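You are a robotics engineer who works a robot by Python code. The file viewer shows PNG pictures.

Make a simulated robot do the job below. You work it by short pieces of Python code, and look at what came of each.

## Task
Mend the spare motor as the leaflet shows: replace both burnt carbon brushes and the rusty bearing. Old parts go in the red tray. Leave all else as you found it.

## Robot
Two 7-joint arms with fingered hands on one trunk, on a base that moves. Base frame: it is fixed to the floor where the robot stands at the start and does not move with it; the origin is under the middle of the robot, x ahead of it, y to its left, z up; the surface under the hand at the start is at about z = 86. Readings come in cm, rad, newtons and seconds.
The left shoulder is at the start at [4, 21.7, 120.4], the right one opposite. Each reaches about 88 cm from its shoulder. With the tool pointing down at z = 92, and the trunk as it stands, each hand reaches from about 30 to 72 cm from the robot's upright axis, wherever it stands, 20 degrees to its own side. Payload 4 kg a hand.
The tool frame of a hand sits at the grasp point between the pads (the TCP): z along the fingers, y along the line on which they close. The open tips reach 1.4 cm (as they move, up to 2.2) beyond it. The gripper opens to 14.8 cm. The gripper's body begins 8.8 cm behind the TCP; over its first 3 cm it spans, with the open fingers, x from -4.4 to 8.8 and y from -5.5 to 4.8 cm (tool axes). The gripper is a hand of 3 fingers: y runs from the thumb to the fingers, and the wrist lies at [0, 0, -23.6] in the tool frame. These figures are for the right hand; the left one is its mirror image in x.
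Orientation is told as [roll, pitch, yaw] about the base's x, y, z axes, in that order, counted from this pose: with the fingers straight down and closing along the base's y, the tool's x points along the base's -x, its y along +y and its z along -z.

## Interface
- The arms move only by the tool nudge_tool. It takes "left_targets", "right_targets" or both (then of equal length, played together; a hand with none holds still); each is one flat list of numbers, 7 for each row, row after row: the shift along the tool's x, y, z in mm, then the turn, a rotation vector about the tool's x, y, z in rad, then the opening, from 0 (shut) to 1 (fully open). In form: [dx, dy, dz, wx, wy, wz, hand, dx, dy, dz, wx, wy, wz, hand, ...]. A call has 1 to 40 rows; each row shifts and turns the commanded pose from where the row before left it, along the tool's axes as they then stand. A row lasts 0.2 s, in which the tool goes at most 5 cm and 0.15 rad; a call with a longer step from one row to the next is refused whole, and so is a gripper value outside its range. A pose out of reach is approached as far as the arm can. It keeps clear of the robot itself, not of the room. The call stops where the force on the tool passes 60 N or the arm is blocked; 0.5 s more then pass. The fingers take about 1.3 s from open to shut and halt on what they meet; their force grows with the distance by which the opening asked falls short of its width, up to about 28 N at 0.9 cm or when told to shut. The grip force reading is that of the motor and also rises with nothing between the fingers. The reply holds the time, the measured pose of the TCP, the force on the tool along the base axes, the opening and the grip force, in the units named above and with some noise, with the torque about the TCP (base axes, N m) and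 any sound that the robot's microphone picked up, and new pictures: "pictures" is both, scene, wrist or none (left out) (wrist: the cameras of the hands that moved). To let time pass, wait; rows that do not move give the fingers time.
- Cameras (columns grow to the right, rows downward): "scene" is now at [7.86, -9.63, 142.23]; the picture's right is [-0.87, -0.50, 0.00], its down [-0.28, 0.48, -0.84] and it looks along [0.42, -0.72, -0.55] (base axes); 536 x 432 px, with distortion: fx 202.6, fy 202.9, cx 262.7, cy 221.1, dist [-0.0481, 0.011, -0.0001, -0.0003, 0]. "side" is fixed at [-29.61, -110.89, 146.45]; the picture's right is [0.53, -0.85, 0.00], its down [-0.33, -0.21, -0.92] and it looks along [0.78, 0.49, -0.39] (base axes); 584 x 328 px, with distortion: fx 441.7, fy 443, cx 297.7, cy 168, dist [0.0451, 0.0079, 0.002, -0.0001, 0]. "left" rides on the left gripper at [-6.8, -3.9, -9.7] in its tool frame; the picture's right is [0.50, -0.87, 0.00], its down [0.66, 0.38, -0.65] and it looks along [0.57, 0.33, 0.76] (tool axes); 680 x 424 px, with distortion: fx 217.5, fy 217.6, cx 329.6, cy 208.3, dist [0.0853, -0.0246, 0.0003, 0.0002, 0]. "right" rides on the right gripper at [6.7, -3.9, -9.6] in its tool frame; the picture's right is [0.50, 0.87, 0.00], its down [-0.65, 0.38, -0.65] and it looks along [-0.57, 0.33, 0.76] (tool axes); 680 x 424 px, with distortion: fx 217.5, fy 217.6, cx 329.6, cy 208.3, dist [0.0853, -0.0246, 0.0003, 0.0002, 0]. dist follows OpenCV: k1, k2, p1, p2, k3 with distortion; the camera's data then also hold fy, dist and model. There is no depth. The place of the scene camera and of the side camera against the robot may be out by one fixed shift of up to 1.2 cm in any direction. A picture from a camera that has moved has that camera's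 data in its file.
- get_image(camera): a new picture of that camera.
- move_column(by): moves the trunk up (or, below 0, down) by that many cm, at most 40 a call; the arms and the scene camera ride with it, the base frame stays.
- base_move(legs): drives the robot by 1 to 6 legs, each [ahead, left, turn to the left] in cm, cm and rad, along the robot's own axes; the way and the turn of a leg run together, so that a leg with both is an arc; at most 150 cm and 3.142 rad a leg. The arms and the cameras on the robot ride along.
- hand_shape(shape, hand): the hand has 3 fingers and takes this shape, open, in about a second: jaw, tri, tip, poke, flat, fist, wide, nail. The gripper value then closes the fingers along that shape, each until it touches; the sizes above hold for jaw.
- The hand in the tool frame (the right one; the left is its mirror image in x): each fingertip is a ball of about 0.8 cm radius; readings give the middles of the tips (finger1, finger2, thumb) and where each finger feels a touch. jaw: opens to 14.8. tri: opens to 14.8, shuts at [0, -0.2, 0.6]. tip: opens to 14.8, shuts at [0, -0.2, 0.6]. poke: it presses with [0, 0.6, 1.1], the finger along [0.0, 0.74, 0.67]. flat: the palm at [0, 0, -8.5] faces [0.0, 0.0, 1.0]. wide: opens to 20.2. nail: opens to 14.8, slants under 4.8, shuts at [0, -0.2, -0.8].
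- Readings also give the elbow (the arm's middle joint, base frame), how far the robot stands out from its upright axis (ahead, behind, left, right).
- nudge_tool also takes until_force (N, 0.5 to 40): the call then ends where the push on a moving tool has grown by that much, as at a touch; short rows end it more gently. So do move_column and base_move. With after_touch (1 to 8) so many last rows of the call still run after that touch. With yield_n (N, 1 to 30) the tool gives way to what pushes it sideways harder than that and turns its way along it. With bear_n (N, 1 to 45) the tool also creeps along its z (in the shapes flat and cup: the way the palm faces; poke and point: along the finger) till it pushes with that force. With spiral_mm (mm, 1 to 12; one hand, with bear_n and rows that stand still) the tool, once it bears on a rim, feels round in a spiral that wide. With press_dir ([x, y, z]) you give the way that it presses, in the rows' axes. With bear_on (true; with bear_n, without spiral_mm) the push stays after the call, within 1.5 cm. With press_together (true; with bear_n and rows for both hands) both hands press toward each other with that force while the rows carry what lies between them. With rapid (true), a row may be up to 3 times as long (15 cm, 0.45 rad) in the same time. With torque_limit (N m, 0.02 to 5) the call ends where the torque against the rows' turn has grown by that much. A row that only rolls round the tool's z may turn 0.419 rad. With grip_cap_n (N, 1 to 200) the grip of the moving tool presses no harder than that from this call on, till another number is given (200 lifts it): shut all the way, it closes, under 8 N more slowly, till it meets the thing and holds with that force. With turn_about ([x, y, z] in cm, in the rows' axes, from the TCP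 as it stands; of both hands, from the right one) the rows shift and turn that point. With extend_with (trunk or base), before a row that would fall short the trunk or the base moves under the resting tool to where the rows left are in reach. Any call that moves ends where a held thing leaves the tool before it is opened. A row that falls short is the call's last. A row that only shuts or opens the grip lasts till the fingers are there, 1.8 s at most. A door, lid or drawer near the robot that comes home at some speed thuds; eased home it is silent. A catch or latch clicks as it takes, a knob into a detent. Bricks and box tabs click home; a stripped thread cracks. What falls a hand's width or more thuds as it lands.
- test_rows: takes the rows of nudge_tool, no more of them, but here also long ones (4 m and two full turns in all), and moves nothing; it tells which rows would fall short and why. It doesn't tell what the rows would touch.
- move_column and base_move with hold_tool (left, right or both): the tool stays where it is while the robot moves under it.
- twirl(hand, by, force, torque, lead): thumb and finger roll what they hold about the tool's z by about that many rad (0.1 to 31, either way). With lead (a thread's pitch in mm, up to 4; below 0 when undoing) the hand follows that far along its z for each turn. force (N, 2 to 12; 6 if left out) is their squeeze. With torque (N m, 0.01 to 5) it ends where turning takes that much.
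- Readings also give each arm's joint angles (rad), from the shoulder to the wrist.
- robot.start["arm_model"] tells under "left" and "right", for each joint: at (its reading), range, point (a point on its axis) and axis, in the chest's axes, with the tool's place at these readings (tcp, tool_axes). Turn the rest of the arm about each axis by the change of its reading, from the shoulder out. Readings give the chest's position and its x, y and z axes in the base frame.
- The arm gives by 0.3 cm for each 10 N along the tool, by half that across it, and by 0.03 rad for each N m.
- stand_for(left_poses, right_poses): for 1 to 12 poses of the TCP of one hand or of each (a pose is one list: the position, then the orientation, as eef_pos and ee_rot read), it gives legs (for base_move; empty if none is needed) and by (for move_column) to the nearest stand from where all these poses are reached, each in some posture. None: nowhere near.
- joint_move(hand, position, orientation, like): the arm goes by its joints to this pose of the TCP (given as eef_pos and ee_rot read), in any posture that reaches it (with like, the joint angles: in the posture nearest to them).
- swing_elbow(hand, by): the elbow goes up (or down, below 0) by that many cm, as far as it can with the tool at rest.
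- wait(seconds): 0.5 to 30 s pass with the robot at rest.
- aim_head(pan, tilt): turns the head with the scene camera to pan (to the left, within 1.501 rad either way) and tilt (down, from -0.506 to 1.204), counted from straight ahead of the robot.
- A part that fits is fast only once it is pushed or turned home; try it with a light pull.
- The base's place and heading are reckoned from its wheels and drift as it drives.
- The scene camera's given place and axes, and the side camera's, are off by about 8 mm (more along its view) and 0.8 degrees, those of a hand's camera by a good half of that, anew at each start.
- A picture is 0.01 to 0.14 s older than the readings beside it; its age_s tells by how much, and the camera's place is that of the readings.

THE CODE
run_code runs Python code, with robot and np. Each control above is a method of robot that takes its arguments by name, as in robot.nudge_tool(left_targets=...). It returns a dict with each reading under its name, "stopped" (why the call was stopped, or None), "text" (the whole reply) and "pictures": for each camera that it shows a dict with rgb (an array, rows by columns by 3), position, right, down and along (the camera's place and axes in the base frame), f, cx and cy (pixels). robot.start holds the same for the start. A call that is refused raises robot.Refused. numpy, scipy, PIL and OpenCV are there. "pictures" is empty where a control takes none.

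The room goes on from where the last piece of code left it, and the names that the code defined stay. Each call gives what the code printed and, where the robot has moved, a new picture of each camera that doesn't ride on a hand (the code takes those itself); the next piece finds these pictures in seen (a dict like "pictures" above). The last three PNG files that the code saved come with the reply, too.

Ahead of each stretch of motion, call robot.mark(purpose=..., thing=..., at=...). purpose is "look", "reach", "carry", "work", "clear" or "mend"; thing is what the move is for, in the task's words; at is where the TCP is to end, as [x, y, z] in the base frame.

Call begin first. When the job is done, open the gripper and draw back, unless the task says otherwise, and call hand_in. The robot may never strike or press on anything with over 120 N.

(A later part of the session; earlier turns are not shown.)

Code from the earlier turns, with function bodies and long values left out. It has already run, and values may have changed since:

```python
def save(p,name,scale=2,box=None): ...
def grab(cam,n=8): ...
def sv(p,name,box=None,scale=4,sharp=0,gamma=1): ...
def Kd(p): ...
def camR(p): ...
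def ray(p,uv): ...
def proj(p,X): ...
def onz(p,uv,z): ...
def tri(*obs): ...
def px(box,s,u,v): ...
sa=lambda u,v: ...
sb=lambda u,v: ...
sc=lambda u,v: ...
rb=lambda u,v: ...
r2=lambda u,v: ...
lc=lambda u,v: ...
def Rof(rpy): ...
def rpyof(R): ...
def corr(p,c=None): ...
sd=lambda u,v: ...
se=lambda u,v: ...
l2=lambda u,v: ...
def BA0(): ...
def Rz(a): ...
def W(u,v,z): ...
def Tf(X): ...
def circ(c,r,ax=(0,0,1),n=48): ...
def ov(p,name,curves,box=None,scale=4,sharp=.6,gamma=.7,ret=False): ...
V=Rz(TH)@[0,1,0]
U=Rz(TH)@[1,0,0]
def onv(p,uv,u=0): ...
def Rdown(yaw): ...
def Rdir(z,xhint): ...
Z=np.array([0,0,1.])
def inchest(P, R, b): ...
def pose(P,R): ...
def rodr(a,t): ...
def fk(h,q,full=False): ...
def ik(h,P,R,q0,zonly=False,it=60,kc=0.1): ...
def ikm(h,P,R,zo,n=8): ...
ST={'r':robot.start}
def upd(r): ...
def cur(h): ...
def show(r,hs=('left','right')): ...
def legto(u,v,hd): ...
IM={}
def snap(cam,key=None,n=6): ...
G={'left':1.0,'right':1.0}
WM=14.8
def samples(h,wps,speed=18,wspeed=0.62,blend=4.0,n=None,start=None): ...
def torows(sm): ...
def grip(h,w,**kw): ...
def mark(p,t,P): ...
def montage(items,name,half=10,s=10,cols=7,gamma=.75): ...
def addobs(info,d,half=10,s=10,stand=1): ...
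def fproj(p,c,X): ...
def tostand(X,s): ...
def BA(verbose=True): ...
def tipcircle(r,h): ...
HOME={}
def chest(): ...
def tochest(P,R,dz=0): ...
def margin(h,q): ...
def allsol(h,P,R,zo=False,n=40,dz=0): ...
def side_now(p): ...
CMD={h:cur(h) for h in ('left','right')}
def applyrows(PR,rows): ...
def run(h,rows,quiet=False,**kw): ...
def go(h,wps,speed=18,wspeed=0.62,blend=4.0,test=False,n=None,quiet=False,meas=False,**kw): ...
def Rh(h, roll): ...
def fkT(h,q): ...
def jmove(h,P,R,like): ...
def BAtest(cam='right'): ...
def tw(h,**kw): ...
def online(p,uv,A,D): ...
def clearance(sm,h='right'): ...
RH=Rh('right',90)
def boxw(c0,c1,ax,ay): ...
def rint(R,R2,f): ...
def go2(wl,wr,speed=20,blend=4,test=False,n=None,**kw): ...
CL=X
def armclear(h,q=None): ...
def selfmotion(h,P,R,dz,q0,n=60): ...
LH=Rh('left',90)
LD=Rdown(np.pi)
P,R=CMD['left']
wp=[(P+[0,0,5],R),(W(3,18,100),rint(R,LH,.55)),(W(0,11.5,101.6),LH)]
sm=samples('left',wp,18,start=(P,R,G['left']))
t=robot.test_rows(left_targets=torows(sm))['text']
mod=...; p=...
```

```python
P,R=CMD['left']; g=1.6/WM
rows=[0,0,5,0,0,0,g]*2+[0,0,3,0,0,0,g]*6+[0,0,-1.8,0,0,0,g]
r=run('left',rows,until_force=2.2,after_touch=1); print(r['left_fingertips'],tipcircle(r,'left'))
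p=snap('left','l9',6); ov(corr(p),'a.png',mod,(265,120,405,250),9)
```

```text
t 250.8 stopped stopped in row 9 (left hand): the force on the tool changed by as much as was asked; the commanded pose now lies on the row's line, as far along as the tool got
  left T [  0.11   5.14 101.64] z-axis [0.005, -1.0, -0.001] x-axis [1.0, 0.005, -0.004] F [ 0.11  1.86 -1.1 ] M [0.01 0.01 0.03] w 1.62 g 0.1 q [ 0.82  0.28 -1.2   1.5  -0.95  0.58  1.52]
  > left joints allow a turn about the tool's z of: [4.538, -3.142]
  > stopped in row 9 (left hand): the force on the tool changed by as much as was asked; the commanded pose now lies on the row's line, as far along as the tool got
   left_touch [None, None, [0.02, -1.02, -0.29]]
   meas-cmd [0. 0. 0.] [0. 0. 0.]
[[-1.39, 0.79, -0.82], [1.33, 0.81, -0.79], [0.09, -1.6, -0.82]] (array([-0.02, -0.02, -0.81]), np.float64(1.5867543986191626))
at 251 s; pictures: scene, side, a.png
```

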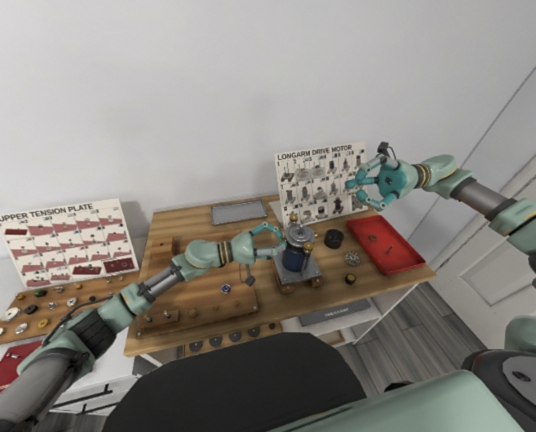

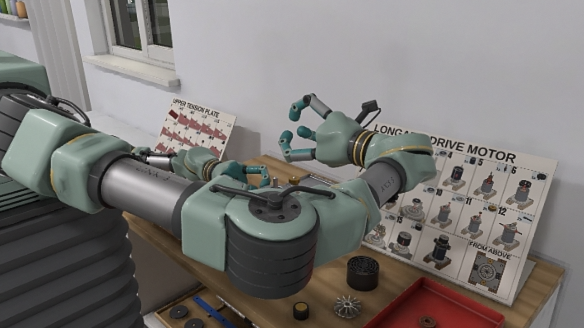

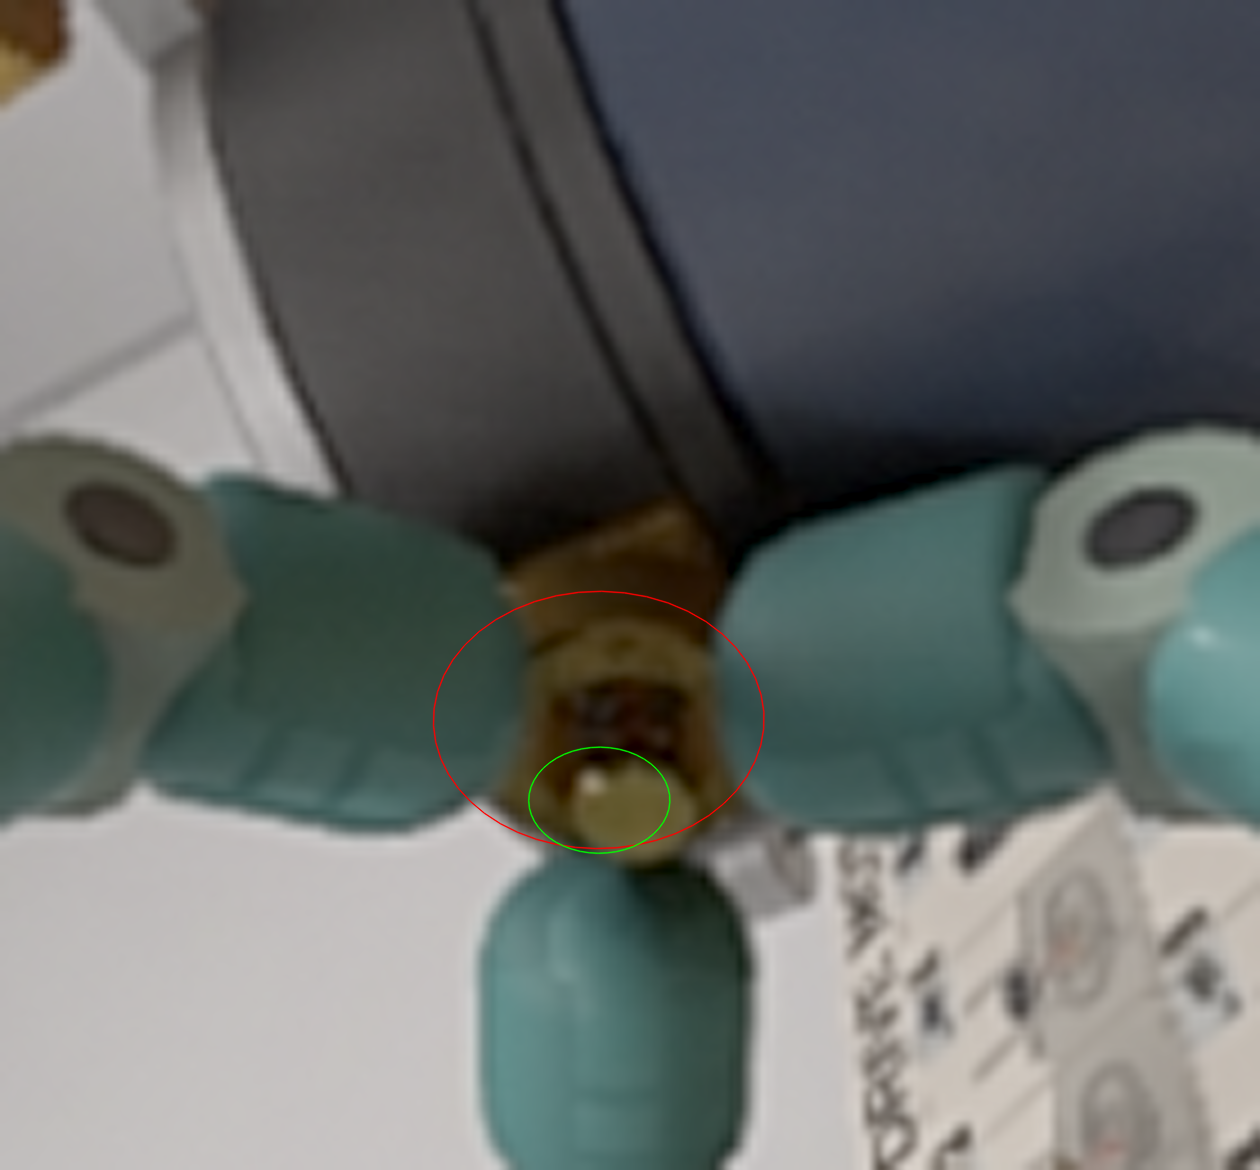

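```python
P,R=CMD['left']
r=go('left',[(W(0.1,5.44,101.58),R)],n=2)
r=grip('left',0,grip_cap_n=8); print(r['left_fingertips'],tipcircle(r,'left'))
p=snap('left','l10',4); ov(corr(p),'a.png',[],(265,120,405,250),9)
```

```text
t 251.4 stopped None
  left T [  0.11   5.12 101.58] z-axis [0.005, -1.0, 0.0] x-axis [1.0, 0.005, -0.004] F [ 0.59 -0.38  0.5 ] M [ 0.02  0.   -0.01] w 1.58 g 0.0 q [ 0.82  0.28 -1.2   1.5  -0.95  0.59  1.51]
  > left joints allow a turn about the tool's z of: [4.538, -3.142]
   meas-cmd [ 0.01 -0.32  0.  ] [-1.   -0.01  0.  ]
t 252.1 stopped None
  left T [  0.16   5.3  101.59] z-axis [0.005, -1.0, -0.001] x-axis [1.0, 0.005, -0.004] F [ 0.29 -0.86  0.2 ] M [-0.01 -0.    0.01] w 1.28 g 7.6 q [ 0.82  0.29 -1.2   1.5  -0.95  0.59  1.51]
  > left joints allow a turn about the tool's z of: [4.538, -3.142]
   left_touch [[-0.69, 0.83, 0.0], [0.67, 0.79, -0.01], [0.07, -1.03, 0.01]]
   meas-cmd [ 0.06 -0.14  0.01] [0. 0. 0.]
[[-1.3, 0.8, -0.68], [1.41, 0.82, -0.65], [-0.05, -1.5, -0.84]] (array([ 0.06,  0.05, -0.72]), np.float64(1.553730462366891))
at 252 s; pictures: scene, side, a.png
```

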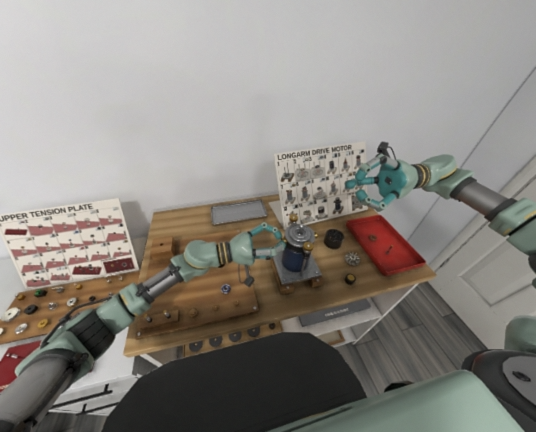

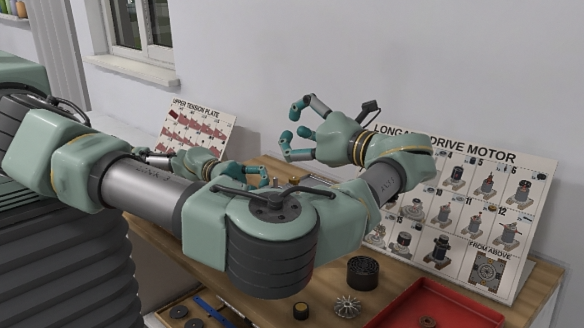

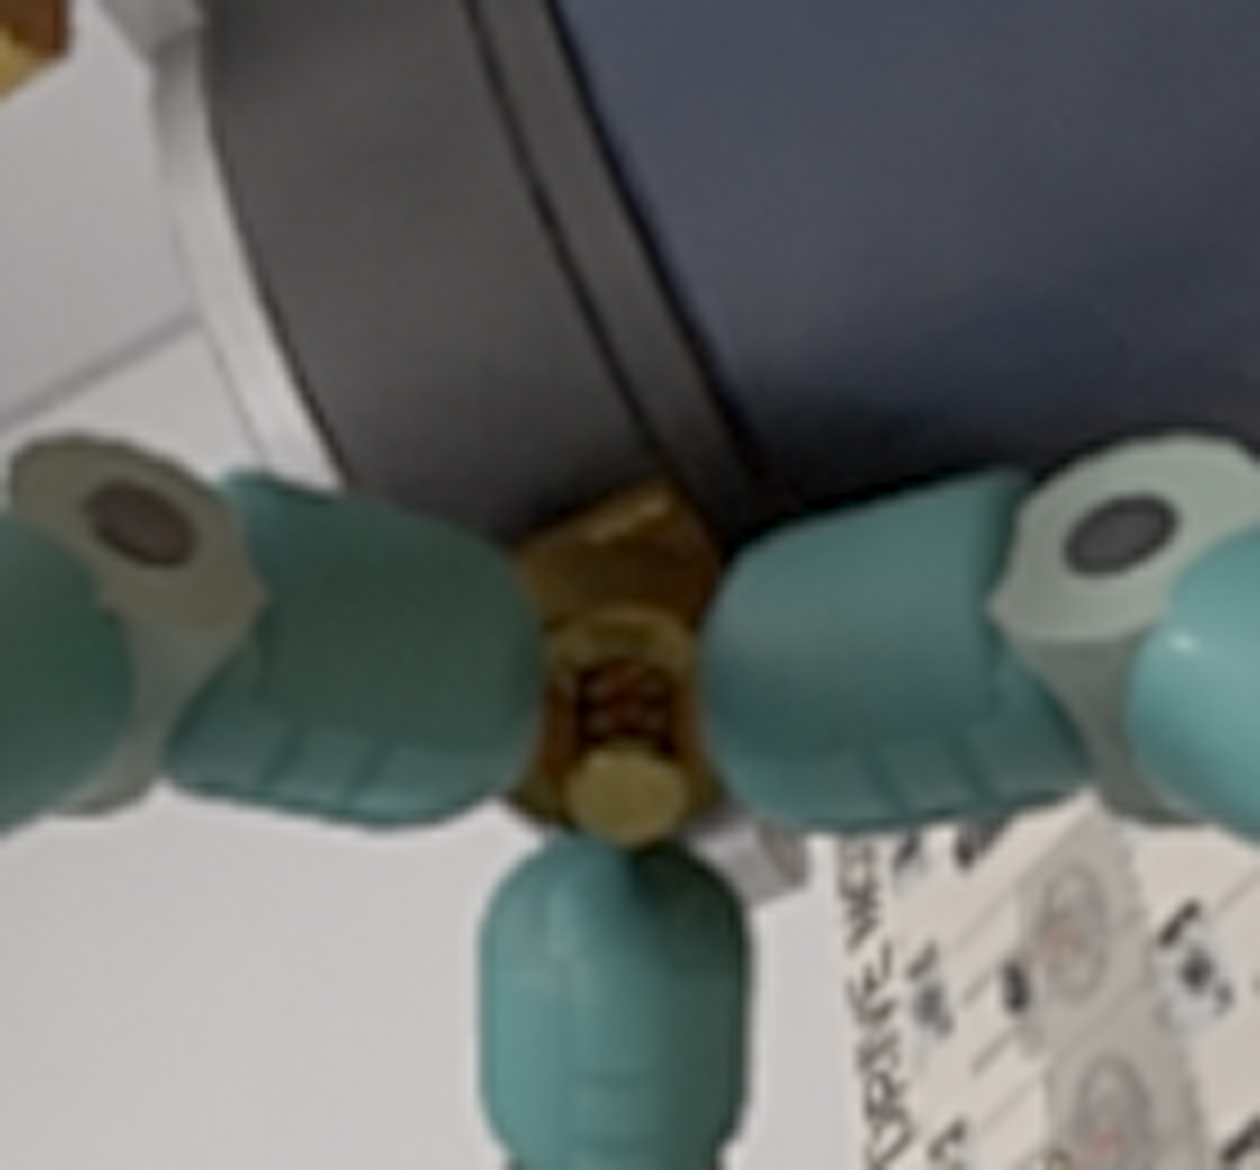

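```python
mark('mend','left burnt brush',W(0.1,5.47,101.58))
g=1.55/WM
r=run('left',[0,0,0,0,0,0,g]+[0,0,-1.5,0,0,0,g]+[0,0,0,0,0,0,g]*2); print(r['left_fingertips'],tipcircle(r,'left'))
```

```text
t 253.4 stopped None
  left T [ -0.     5.52 101.65] z-axis [0.005, -1.0, 0.0] x-axis [1.0, 0.005, -0.004] F [-0.31 -0.47  1.5 ] M [-0.01 -0.05 -0.02] w 1.57 g 0.0 q [ 0.82  0.29 -1.2   1.51 -0.95  0.59  1.51]
  > left joints allow a turn about the tool's z of: [4.538, -3.142]
   meas-cmd [-0.1  -0.07  0.07] [-1.   -0.01  0.  ]
[[-1.35, 0.86, -0.78], [1.38, 0.86, -0.8], [0.03, -1.66, -0.83]] (array([ 0.01, -0.03, -0.8 ]), np.float64(1.6297118892113216))
at 253 s; pictures: scene, side
```

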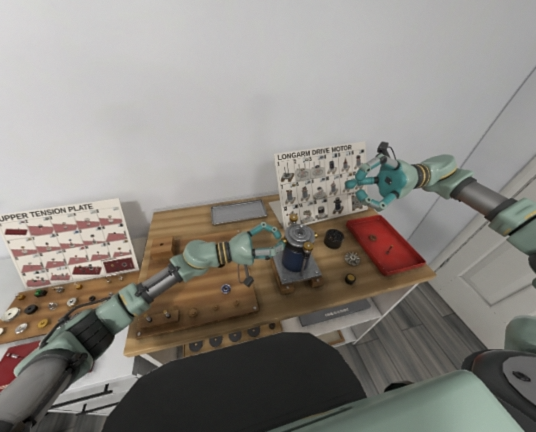

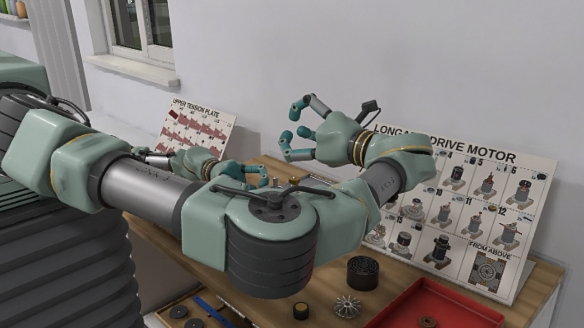

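```python
r=grip('left',0,grip_cap_n=8); print(r['left_fingertips'],tipcircle(r,'left'))
p=snap('left','l11',4); ov(corr(p),'a.png',[],(265,120,405,250),9)
```

```text
t 254.7 stopped None
  left T [ -0.01   5.51 101.64] z-axis [0.005, -1.0, 0.0] x-axis [1.0, 0.005, -0.004] F [-0.35 -0.28  0.1 ] M [ 0.01  0.01 -0.03] w 0.38 g 8.1 q [ 0.82  0.29 -1.2   1.51 -0.95  0.59  1.51]
  > left joints allow a turn about the tool's z of: [4.538, -3.142]
   left_touch [[-0.26, 0.24, -0.5], [0.39, 0.3, -0.5], [0.02, -0.31, -0.62]]
   meas-cmd [-0.11 -0.08  0.06] [-1.   -0.01  0.  ]
[[-0.73, 0.41, -0.87], [0.89, 0.51, -0.89], [-0.01, -0.96, -0.89]] (array([ 0.11, -0.02, -0.88]), np.float64(0.9447870428159714))
at 255 s; pictures: scene, side, a.png
```

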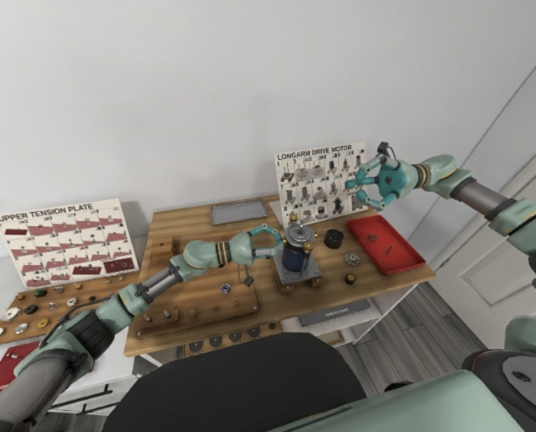

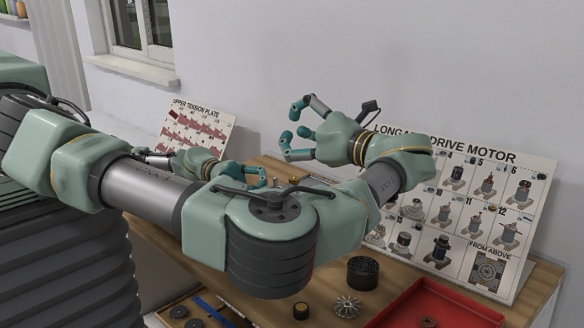

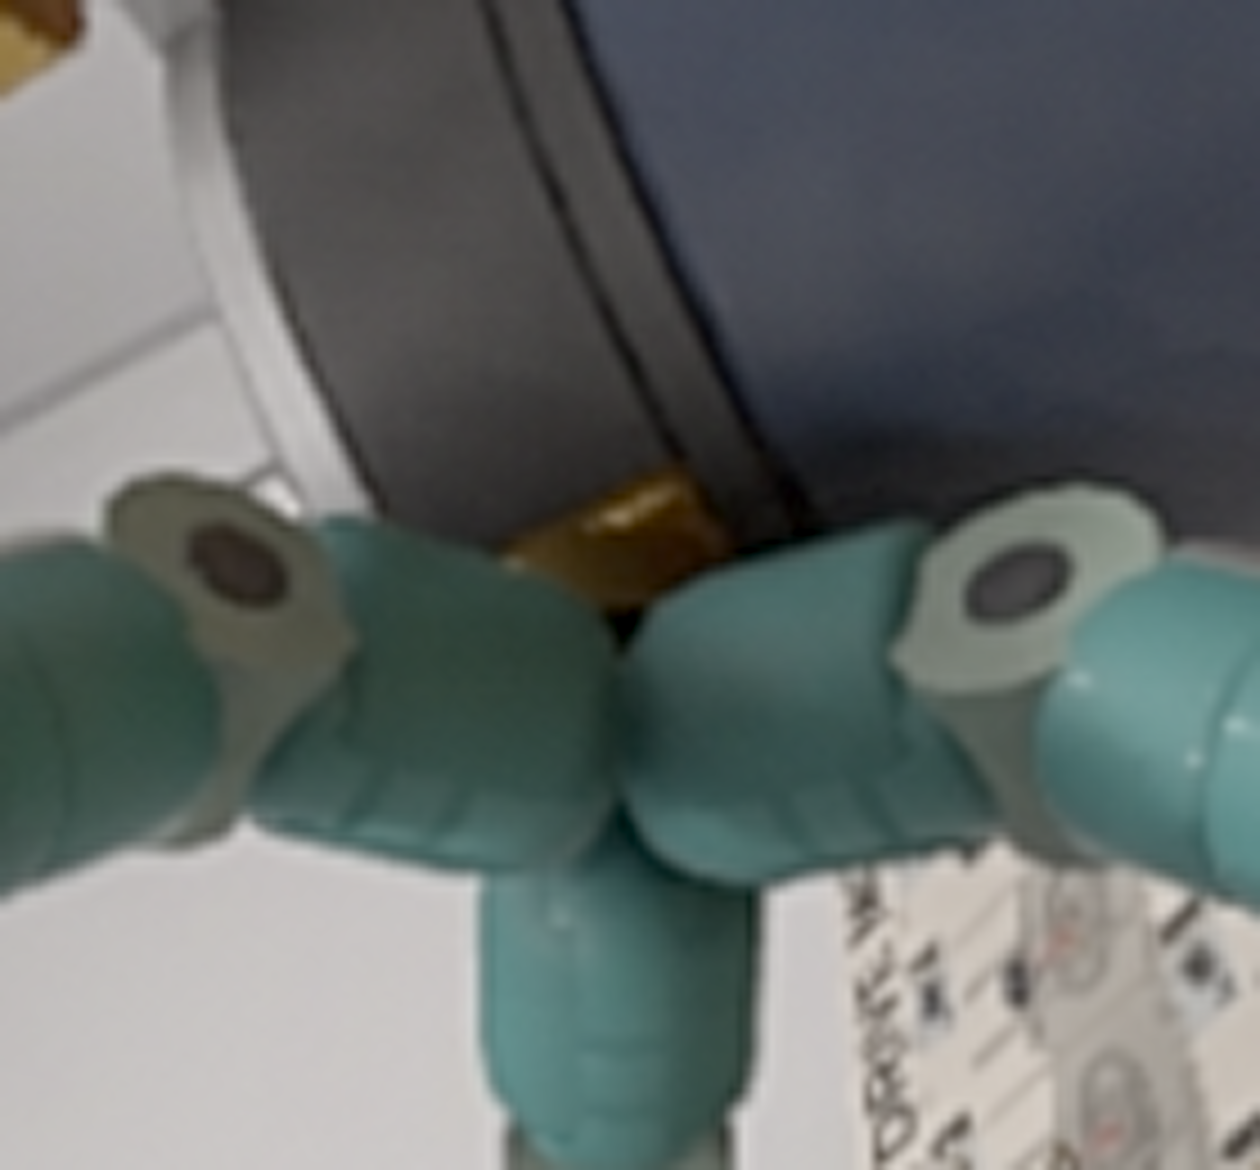

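```python
HOME['brushL']=(cur('left'),CMD['left'])
P,R=CMD['left']
mark('carry','left burnt brush',W(-4,9,116))
r=go('left',[(P+V*6.0,R)],speed=3); print(r['left_fingertips'],tipcircle(r,'left'))
p=snap('left','l12',10)
ov(corr(p),'a.png',[],(305,130,360,195),18,gamma=.55,sharp=.5)
```

```text
t 257.4 stopped None
  left T [  0.03  11.49 101.46] z-axis [0.003, -1.0, 0.0] x-axis [1.0, 0.003, -0.005] F [-0.5   0.41 -0.2 ] M [-0.01 -0.   -0.02] w 0.37 g 7.9 q [ 0.79  0.42 -1.15  1.58 -0.92  0.67  1.46]
  > left joints allow a turn about the tool's z of: [4.538, -3.142]
   left_touch [[-0.27, 0.28, -0.51], [0.31, 0.26, -0.55], [0.02, -0.33, -0.61]]
   meas-cmd [-0.07 -0.1  -0.12] [-1.  1. -2.]
[[-0.73, 0.41, -0.87], [0.79, 0.51, -0.9], [-0.01, -0.96, -0.89]] (array([ 0.06, -0.05, -0.89]), np.float64(0.9157013434613044))
at 257 s; pictures: scene, side, a.png
```

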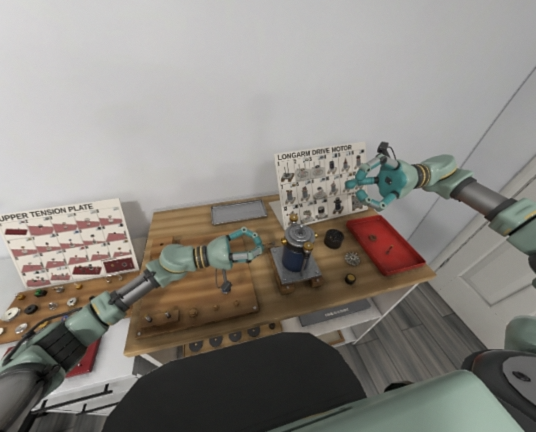

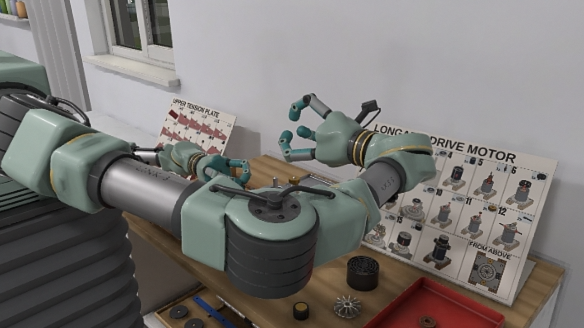

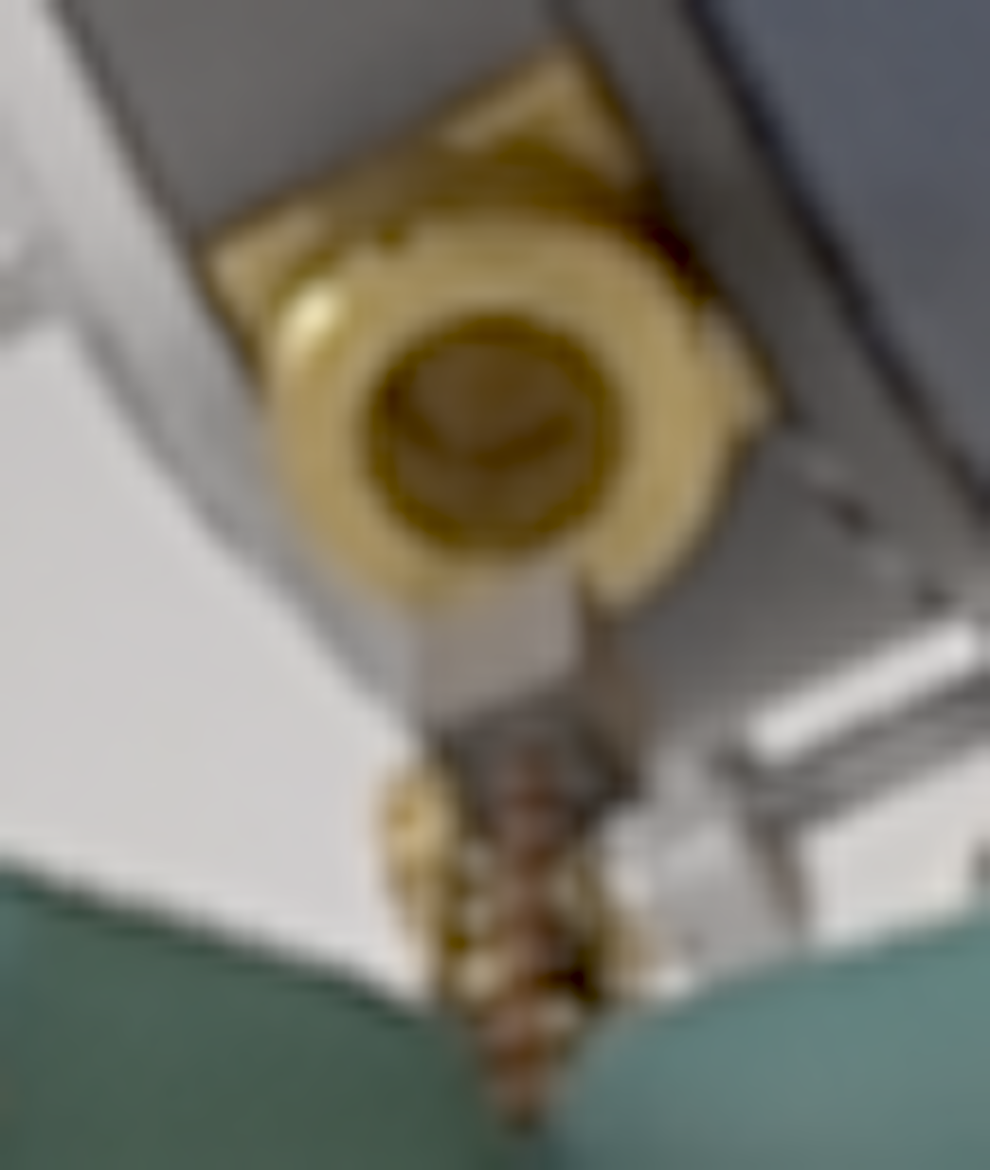

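```python
wl=[(W(-4,10,116),LH)]
wr=[(W(-4,3.6,116),RH,2.2)]
t,a,b=go2(wl,wr,test=True,speed=15)
if 'every row' in t:
    go2(wl,wr,speed=15)
    p=snap('right','r35',6); l=snap('left','l13',6); s=snap('side','s35',4)
    Pl,Rl=cur('left'); Pr,Rr=cur('right')
    b=boxw(Pl+Rl@[0,0,3.05],Pl+Rl@[0,0,3.95],Rl[:,0]*.37,Rl[:,1]*.37)
    ax=np.array([Pr+Rr@[0,0,z] for z in np.linspace(-1,4,6)])
    ov(corr(p),'a.png',[b,ax],(270,110,390,240),9); ov(corr(l),'b.png',[b,ax],(270,110,390,240),9); ov(side_now(s),'c.png',[b,ax],(200,100,320,190),10)
```

```text
7 every row is in reach
left fingertips at the last pose, as now bent (base frame): [[38.2, -49.5, 116.4], [39.7, -49.8, 116.5], [39.0, -49.7, 115.1]]
right fingertips at the last pose, as now bent (base frame): [[39.0, -57.9, 115.1], [35.7, -57.2, 115.1], [37.3, -57.5, 118.1]]
t 259.9 stopped None
  left T [ -4.26  10.03 116.  ] z-axis [-0.004, -1.0, 0.008] x-axis [1.0, -0.004, 0.0] F [-0.28  0.35 -0.3 ] M [-0.   -0.04 -0.02] w 0.37 g 8.0 q [ 1.17  0.53 -1.38  1.97 -0.9   0.24  2.03]
  right T [ -3.86   3.58 115.99] z-axis [0.002, 1.0, 0.002] x-axis [1.0, -0.002, -0.001] F [-0.3   0.45  0.2 ] M [-0.    0.02  0.03] w 2.28 g 0.1 q [ 0.83  1.19 -0.93  1.81 -0.6   1.22 -1.9 ]
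  > left joints allow a turn about the tool's z of: [5.236, -3.142]
  > right joints allow a turn about the tool's z of: [5.585, -1.396]
   left_touch [[-0.3, 0.32, -0.41], [0.31, 0.28, -0.53], [0.03, -0.32, -0.49]]
   meas-cmd left [-0.26  0.03  0.  ]
   meas-cmd right [ 0.14 -0.02 -0.01]
at 260 s; pictures: scene, side, a.png, b.png, c.png
```

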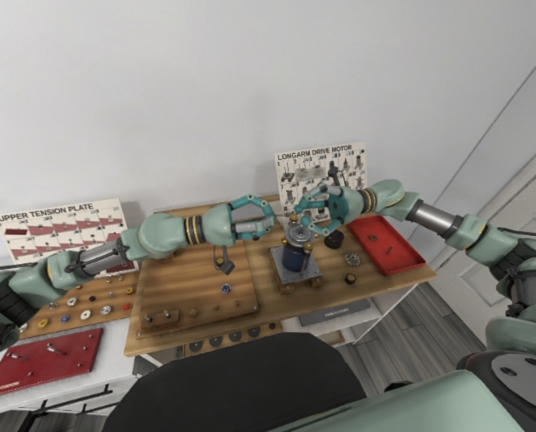

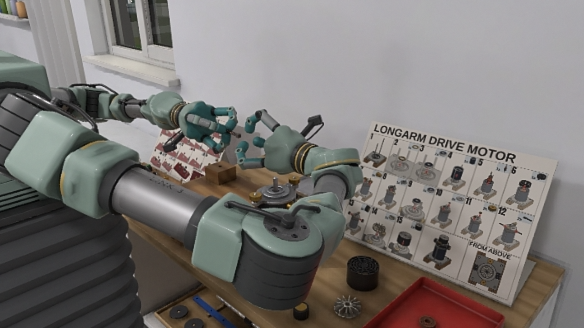

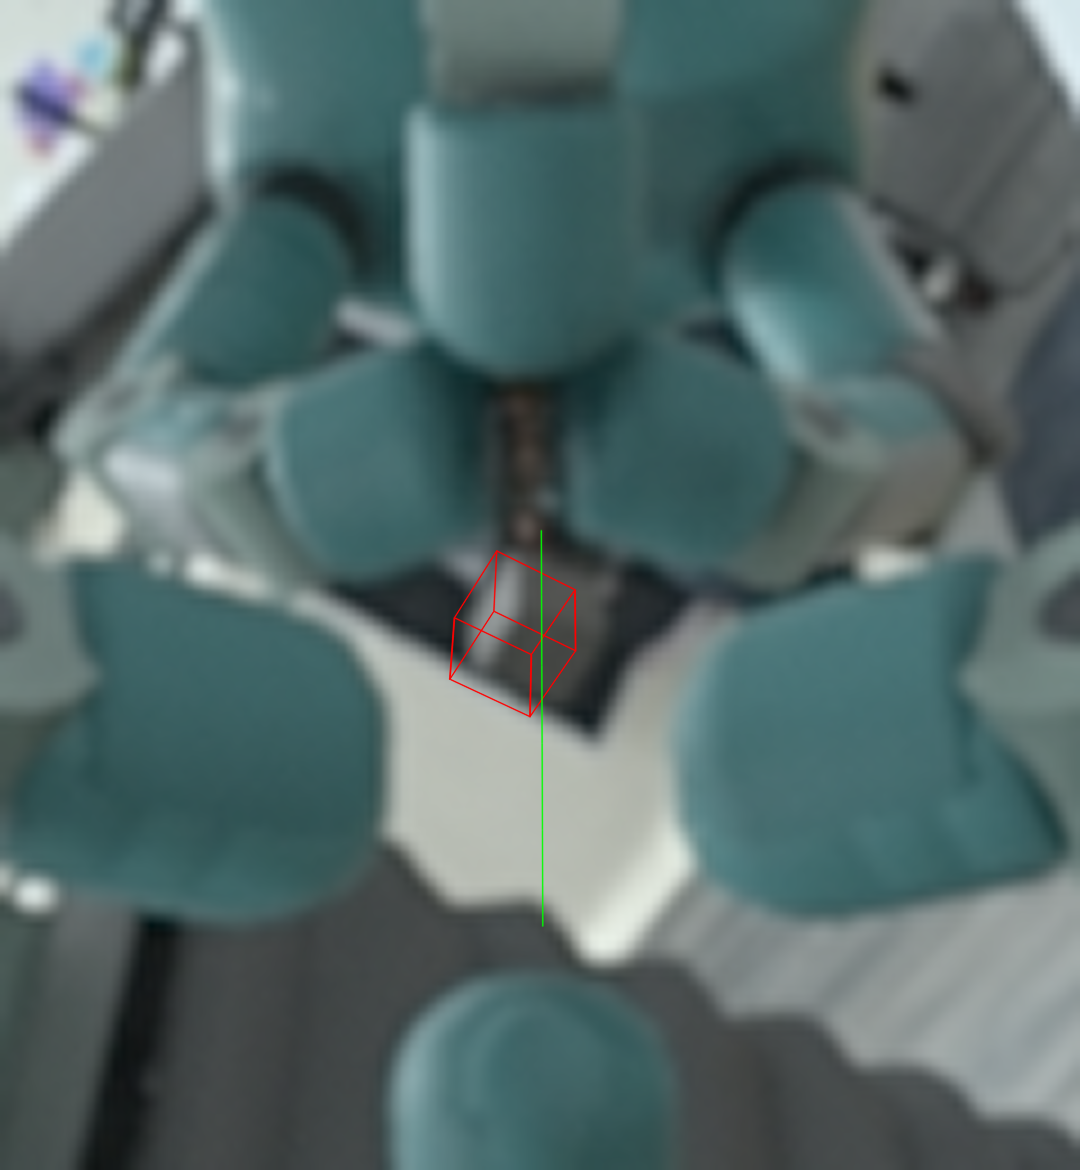

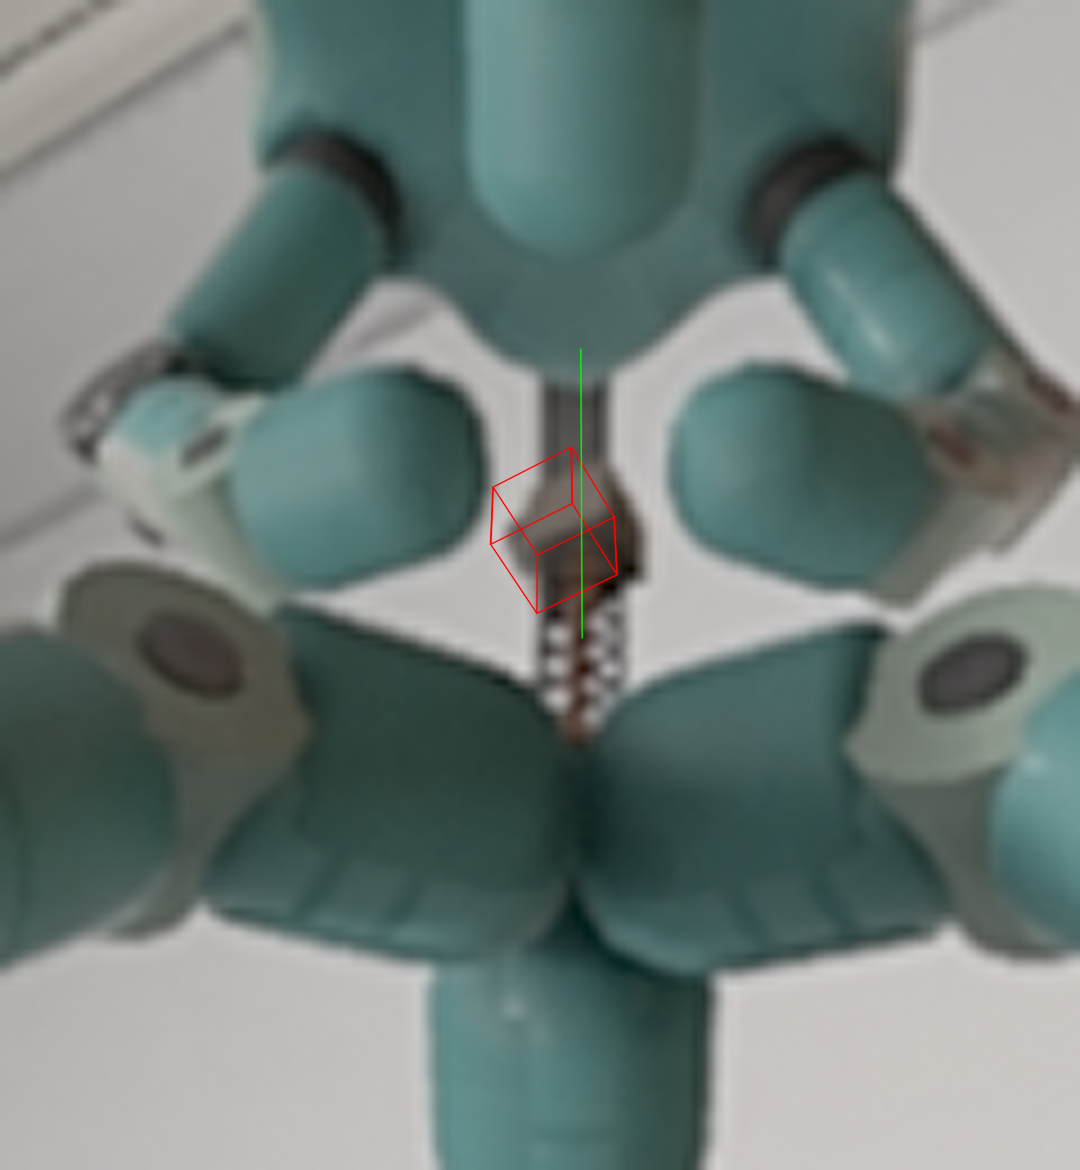

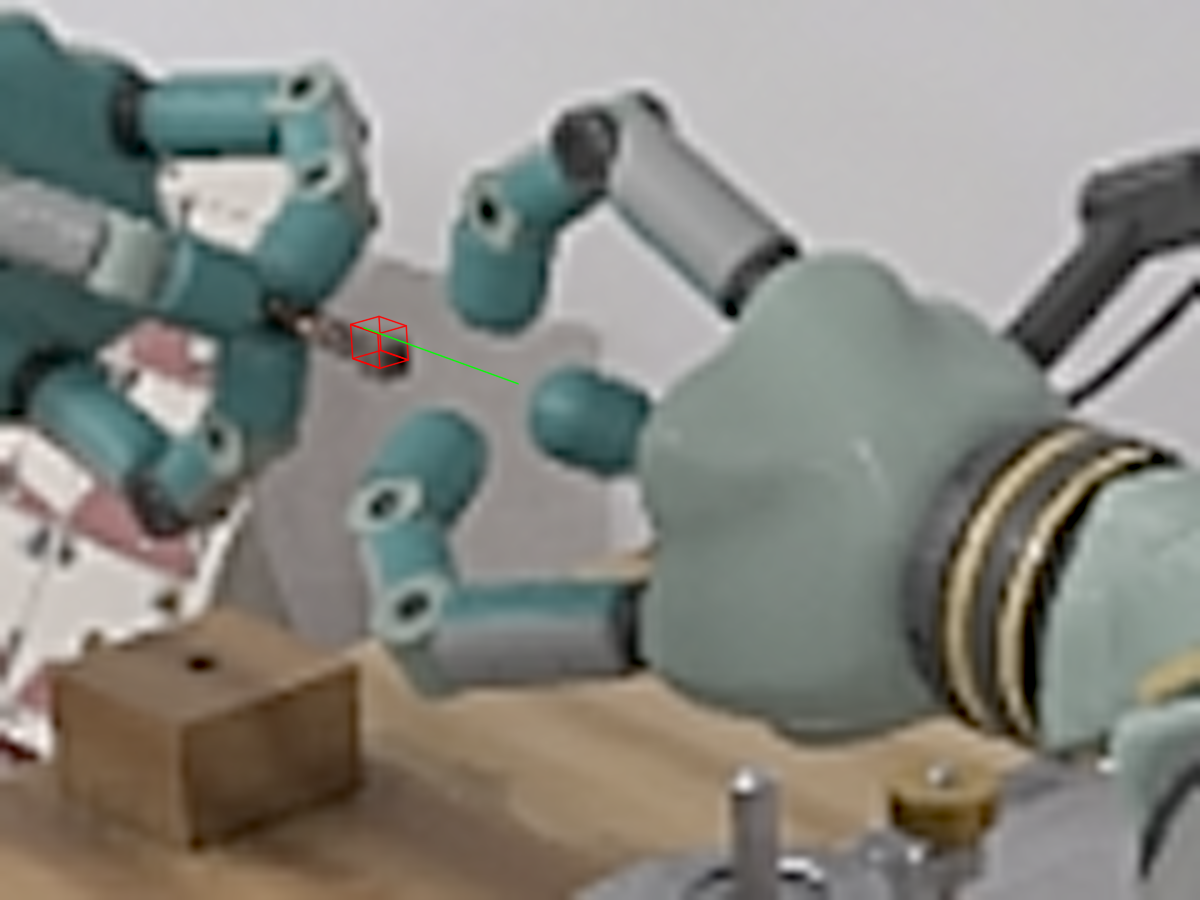

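```python
X,e=tri((corr(IM['r35']),px((270,110),9,537,615)),(corr(IM['l13']),px((270,110),9,580,540)),(side_now(IM['s35']),px((200,100),10,381,353))); print(Tf(X),e)
e=cur('right')[0]-CMD['right'][0]
tgt=X+V*0.6-e*.5
rows=torows(samples('right',[(tgt,RH,2.2)],4,start=(*CMD['right'],G['right'])))+[0,0,0,0,0,0,2.2/WM]
run('right',rows)
r=grip('right',0,grip_cap_n=7); show(r,['left']); print(r['right_fingertips'],tipcircle(r,'right'))
p=snap('right','r36',4); s=snap('side','s36',4)
ov(corr(p),'a.png',[],(270,110,390,240),9); ov(side_now(s),'c.png',[],(200,100,320,190),10)
```

```text
[ -4.14   6.68 115.82] [array([0.6, 0.9]), array([0.4, 0. ]), array([-0.1, -0.5])]
t 261.5 stopped None
  right T [ -4.13   7.3  115.99] z-axis [0.002, 1.0, 0.002] x-axis [1.0, -0.002, -0.001] F [-0.22 -0.87  0.1 ] M [-0.01 -0.01 -0.04] w 2.27 g 0.1 q [ 0.88  1.14 -0.98  1.89 -0.58  1.06 -1.83]
  > right joints allow a turn about the tool's z of: [5.585, -1.571]
   left_touch [[-0.28, 0.27, -0.47], [0.29, 0.36, -0.49], [-0.05, -0.36, -0.49]]
   meas-cmd [0.08 0.01 0.16] [ 2.2   1.   -1.59]
t 262.8 stopped None
  right T [ -4.15   7.34 116.03] z-axis [0.002, 1.0, 0.002] x-axis [1.0, -0.002, -0.001] F [ 0.38  1.1  -0.7 ] M [ 0.01 -0.02  0.  ] w 0.49 g 6.3 q [ 0.88  1.14 -0.98  1.89 -0.58  1.06 -1.82]
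  > right joints allow a turn about the tool's z of: [5.585, -1.571]
   left_touch [[-0.3, 0.36, -0.33], [0.26, 0.31, -0.51], [0.14, -0.32, -0.53]]
   right_touch [[0.41, 0.4, -0.67], [-0.4, 0.5, -0.77], [0.03, -0.42, -0.92]]
   meas-cmd [0.06 0.05 0.2 ] [ 2.2   1.   -1.59]
t 262.8 stopped None
  left T [ -4.28  10.04 116.05] z-axis [-0.004, -1.0, 0.008] x-axis [1.0, -0.004, 0.0] F [-0.08 -1.04  0.6 ] M [0.02 0.01 0.02] w 0.37 g 8.0 q [ 1.18  0.53 -1.38  1.97 -0.9   0.24  2.03]
  > right joints allow a turn about the tool's z of: [5.585, -1.571]
   left_touch [[-0.3, 0.36, -0.33], [0.26, 0.31, -0.51], [0.14, -0.32, -0.53]]
   right_touch [[0.41, 0.4, -0.67], [-0.4, 0.5, -0.77], [0.03, -0.42, -0.92]]
[[0.98, 0.44, -0.77], [-0.95, 0.55, -0.83], [0.04, -0.9, -0.85]] (array([-0.01,  0.13, -0.82]), np.float64(1.032773323206655))
at 263 s; pictures: scene, side, a.png, c.png
```

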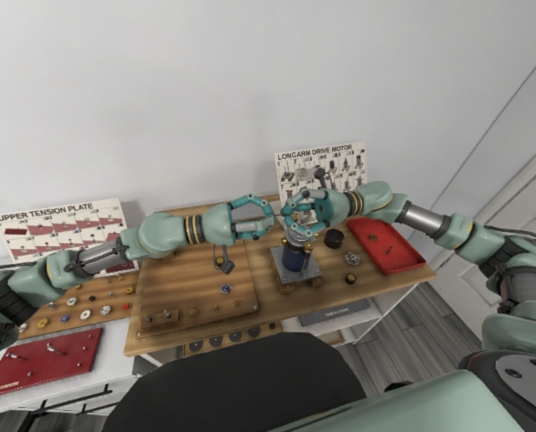

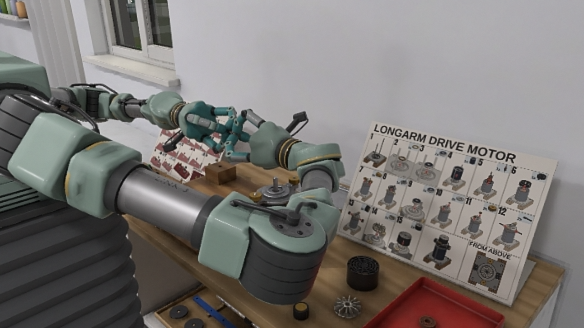

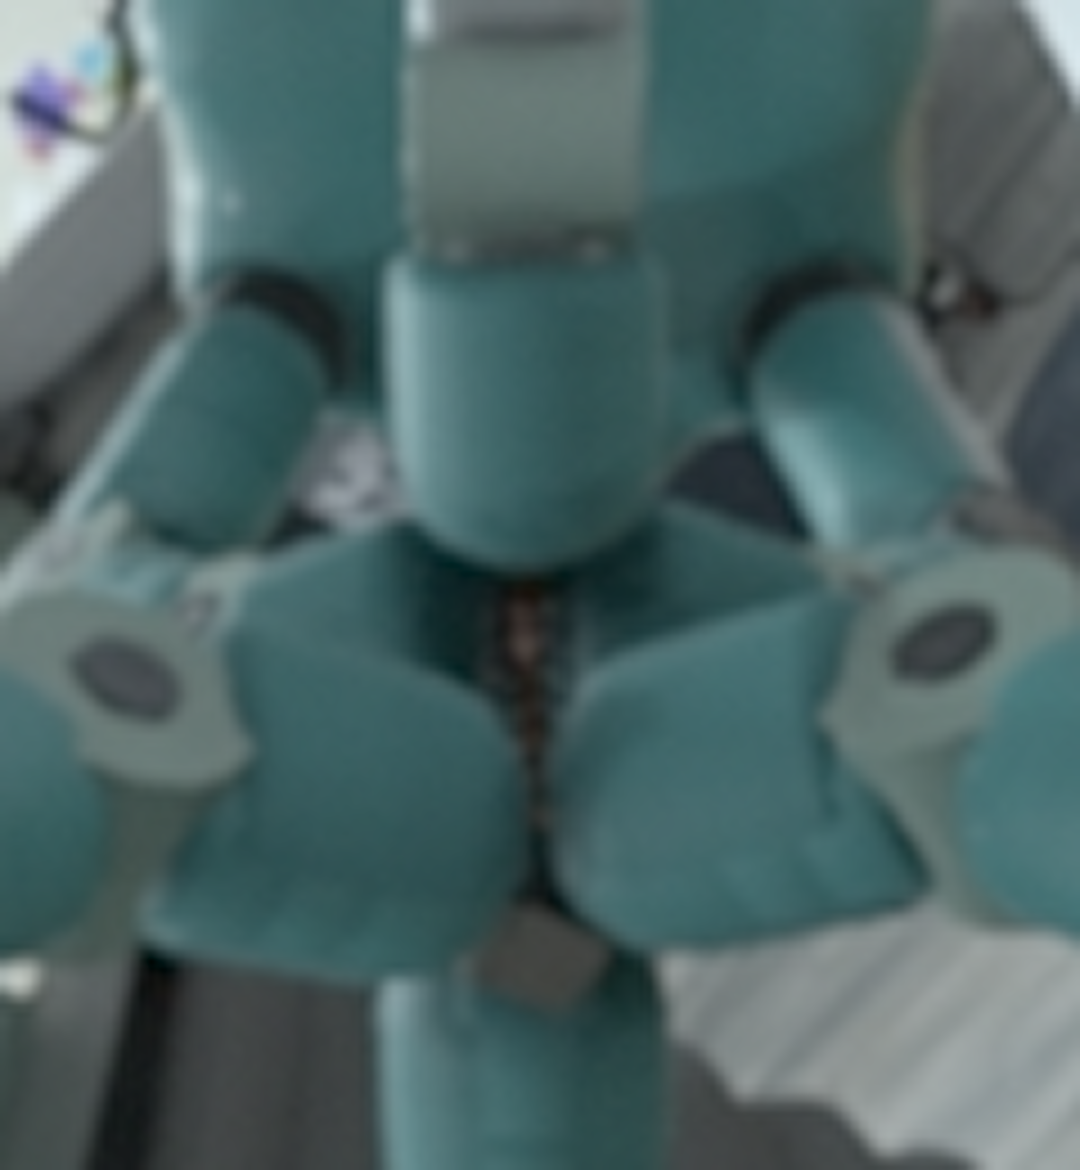

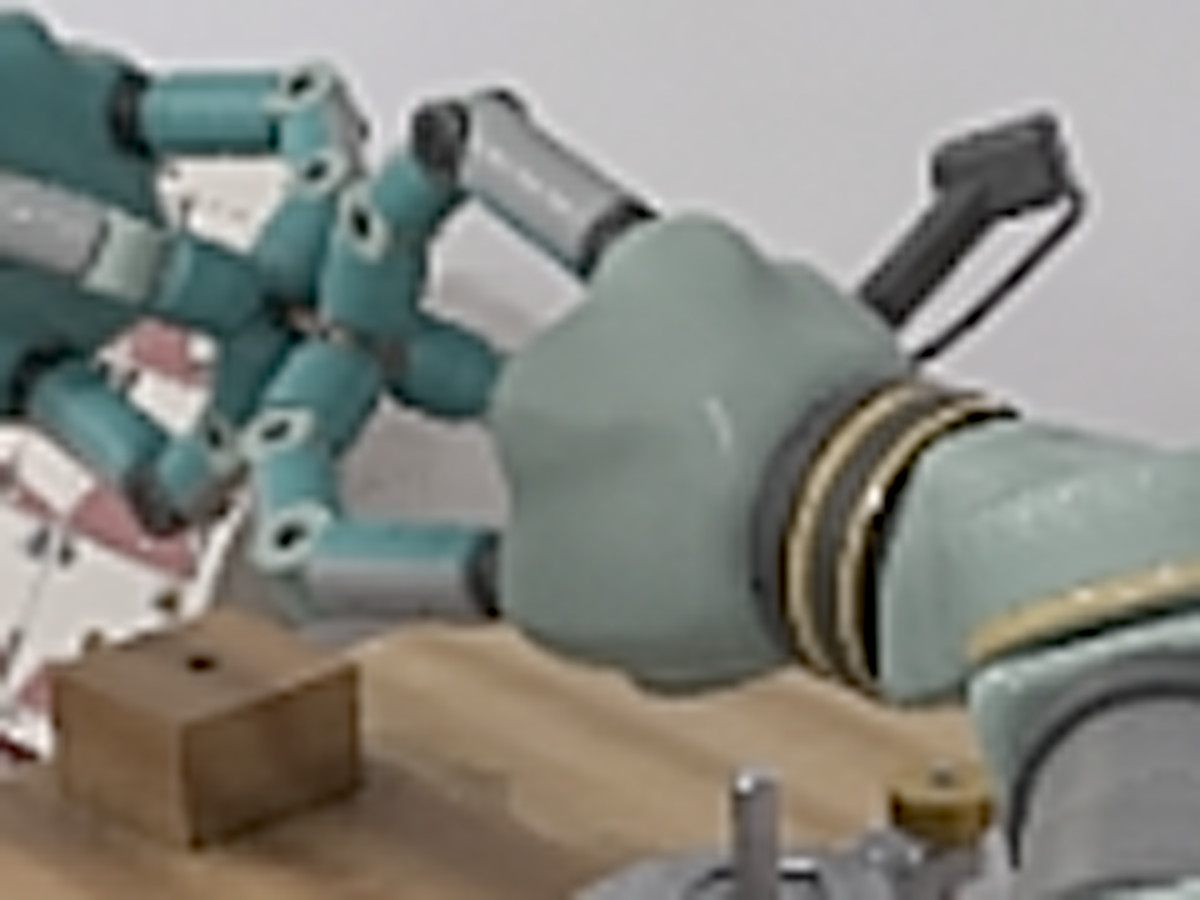

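```python
grip('left',2.2,quiet=True)
mark('carry','left burnt brush',W(3.5,-39.5,90.2))
RT=Rdir(U*.18-V*.18-Z*.97,U)
Pl=CMD['left'][0]; Pr=CMD['right'][0]
wl=[(Pl+V*5,LH),(W(-7,40,113),rint(LH,LD,.7)),(W(-8,60,106),LD,2.4)]
wr=[(Pr-V*6,RH),(W(-2,-18,113),rint(RH,RT,.55)),(W(2.5,-38,98),RT),(W(3.5,-39.5,90.3),RT)]
t,a,b=go2(wl,wr,test=True,speed=22); clearance(a,'left'); print(); clearance(b)
```

```text
19 every row is in reach
left fingertips at the last pose, as now bent (base frame): [[43.7, -1.4, 106.5], [46.9, -2.1, 106.6], [45.9, 1.0, 106.5]]
right fingertips at the last pose, as now bent (base frame): [[36.7, -100.9, 91.5], [34.8, -100.6, 91.1], [36.0, -99.4, 91.1]]
  tcp [ -4.  10. 116.] cam [-11.2  19.6 111.8] wrist [ -4.   33.6 116. ]
  tcp [ -4.04  14.64 115.96] cam [-11.24  24.3  111.91] wrist [ -4.04  38.23 116.32]
  tcp [ -4.56  19.64 115.44] cam [-11.76  29.89 113.28] wrist [ -4.56  42.75 120.23]
  tcp [ -5.13  24.39 114.87] cam [-12.33  34.87 114.88] wrist [ -5.13  46.   124.34]
  tcp [ -5.7   29.13 114.3 ] cam [-12.9   39.38 116.48] wrist [ -5.7   48.32 128.05]
  tcp [ -6.27  33.88 113.73] cam [-13.47  43.46 117.99] wrist [ -6.27  49.8  131.16]
  tcp [ -6.83  38.69 113.11] cam [-14.03  47.19 119.25] wrist [ -6.83  50.68 133.44]
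  tcp [ -7.25  44.97 111.26] cam [-14.45  52.24 118.81] wrist [ -7.25  53.15 133.4 ]
  tcp [ -7.6   51.95 108.82] cam [-14.8   57.89 117.45] wrist [ -7.6   56.4  131.99]
  tcp [ -7.92  58.48 106.53] cam [-15.12  63.02 115.98] wrist [ -7.92  59.33 130.12]

  tcp [ -4.21   7.28 115.83] cam [  2.99  -2.32 120.03] wrist [ -4.21 -16.32 115.83]
  tcp [ -4.17   1.88 115.78] cam [  3.01  -7.65 120.15] wrist [ -4.2  -21.71 116.17]
  tcp [ -3.67  -3.39 115.14] cam [  3.25 -11.87 121.61] wrist [ -4.14 -26.35 120.59]
  tcp [ -3.12  -8.26 114.43] cam [  3.51 -15.04 122.91] wrist [ -4.17 -29.22 125.22]
  tcp [ -2.56 -13.13 113.71] cam [  3.76 -17.77 123.73] wrist [ -4.25 -30.86 129.2 ]
  tcp [ -1.9  -18.15 112.55] cam [  4.11 -20.34 123.53] wrist [ -4.27 -31.6  131.79]
  tcp [ -0.61 -24.17 108.37] cam [  5.14 -23.74 119.7 ] wrist [ -3.63 -32.56 130.22]
  tcp [  0.78 -30.34 103.74] cam [  6.32 -27.29 114.77] wrist [ -2.84 -33.18 126.89]
  tcp [  2.16 -36.4   99.02] cam [  7.55 -30.93 109.15] wrist [ -1.96 -33.67 122.09]
  tcp [  3.26 -39.14  92.14] cam [  8.62 -33.05 101.93] wrist [ -0.97 -34.91 114.96]
at 264 s; pictures: scene, side
```

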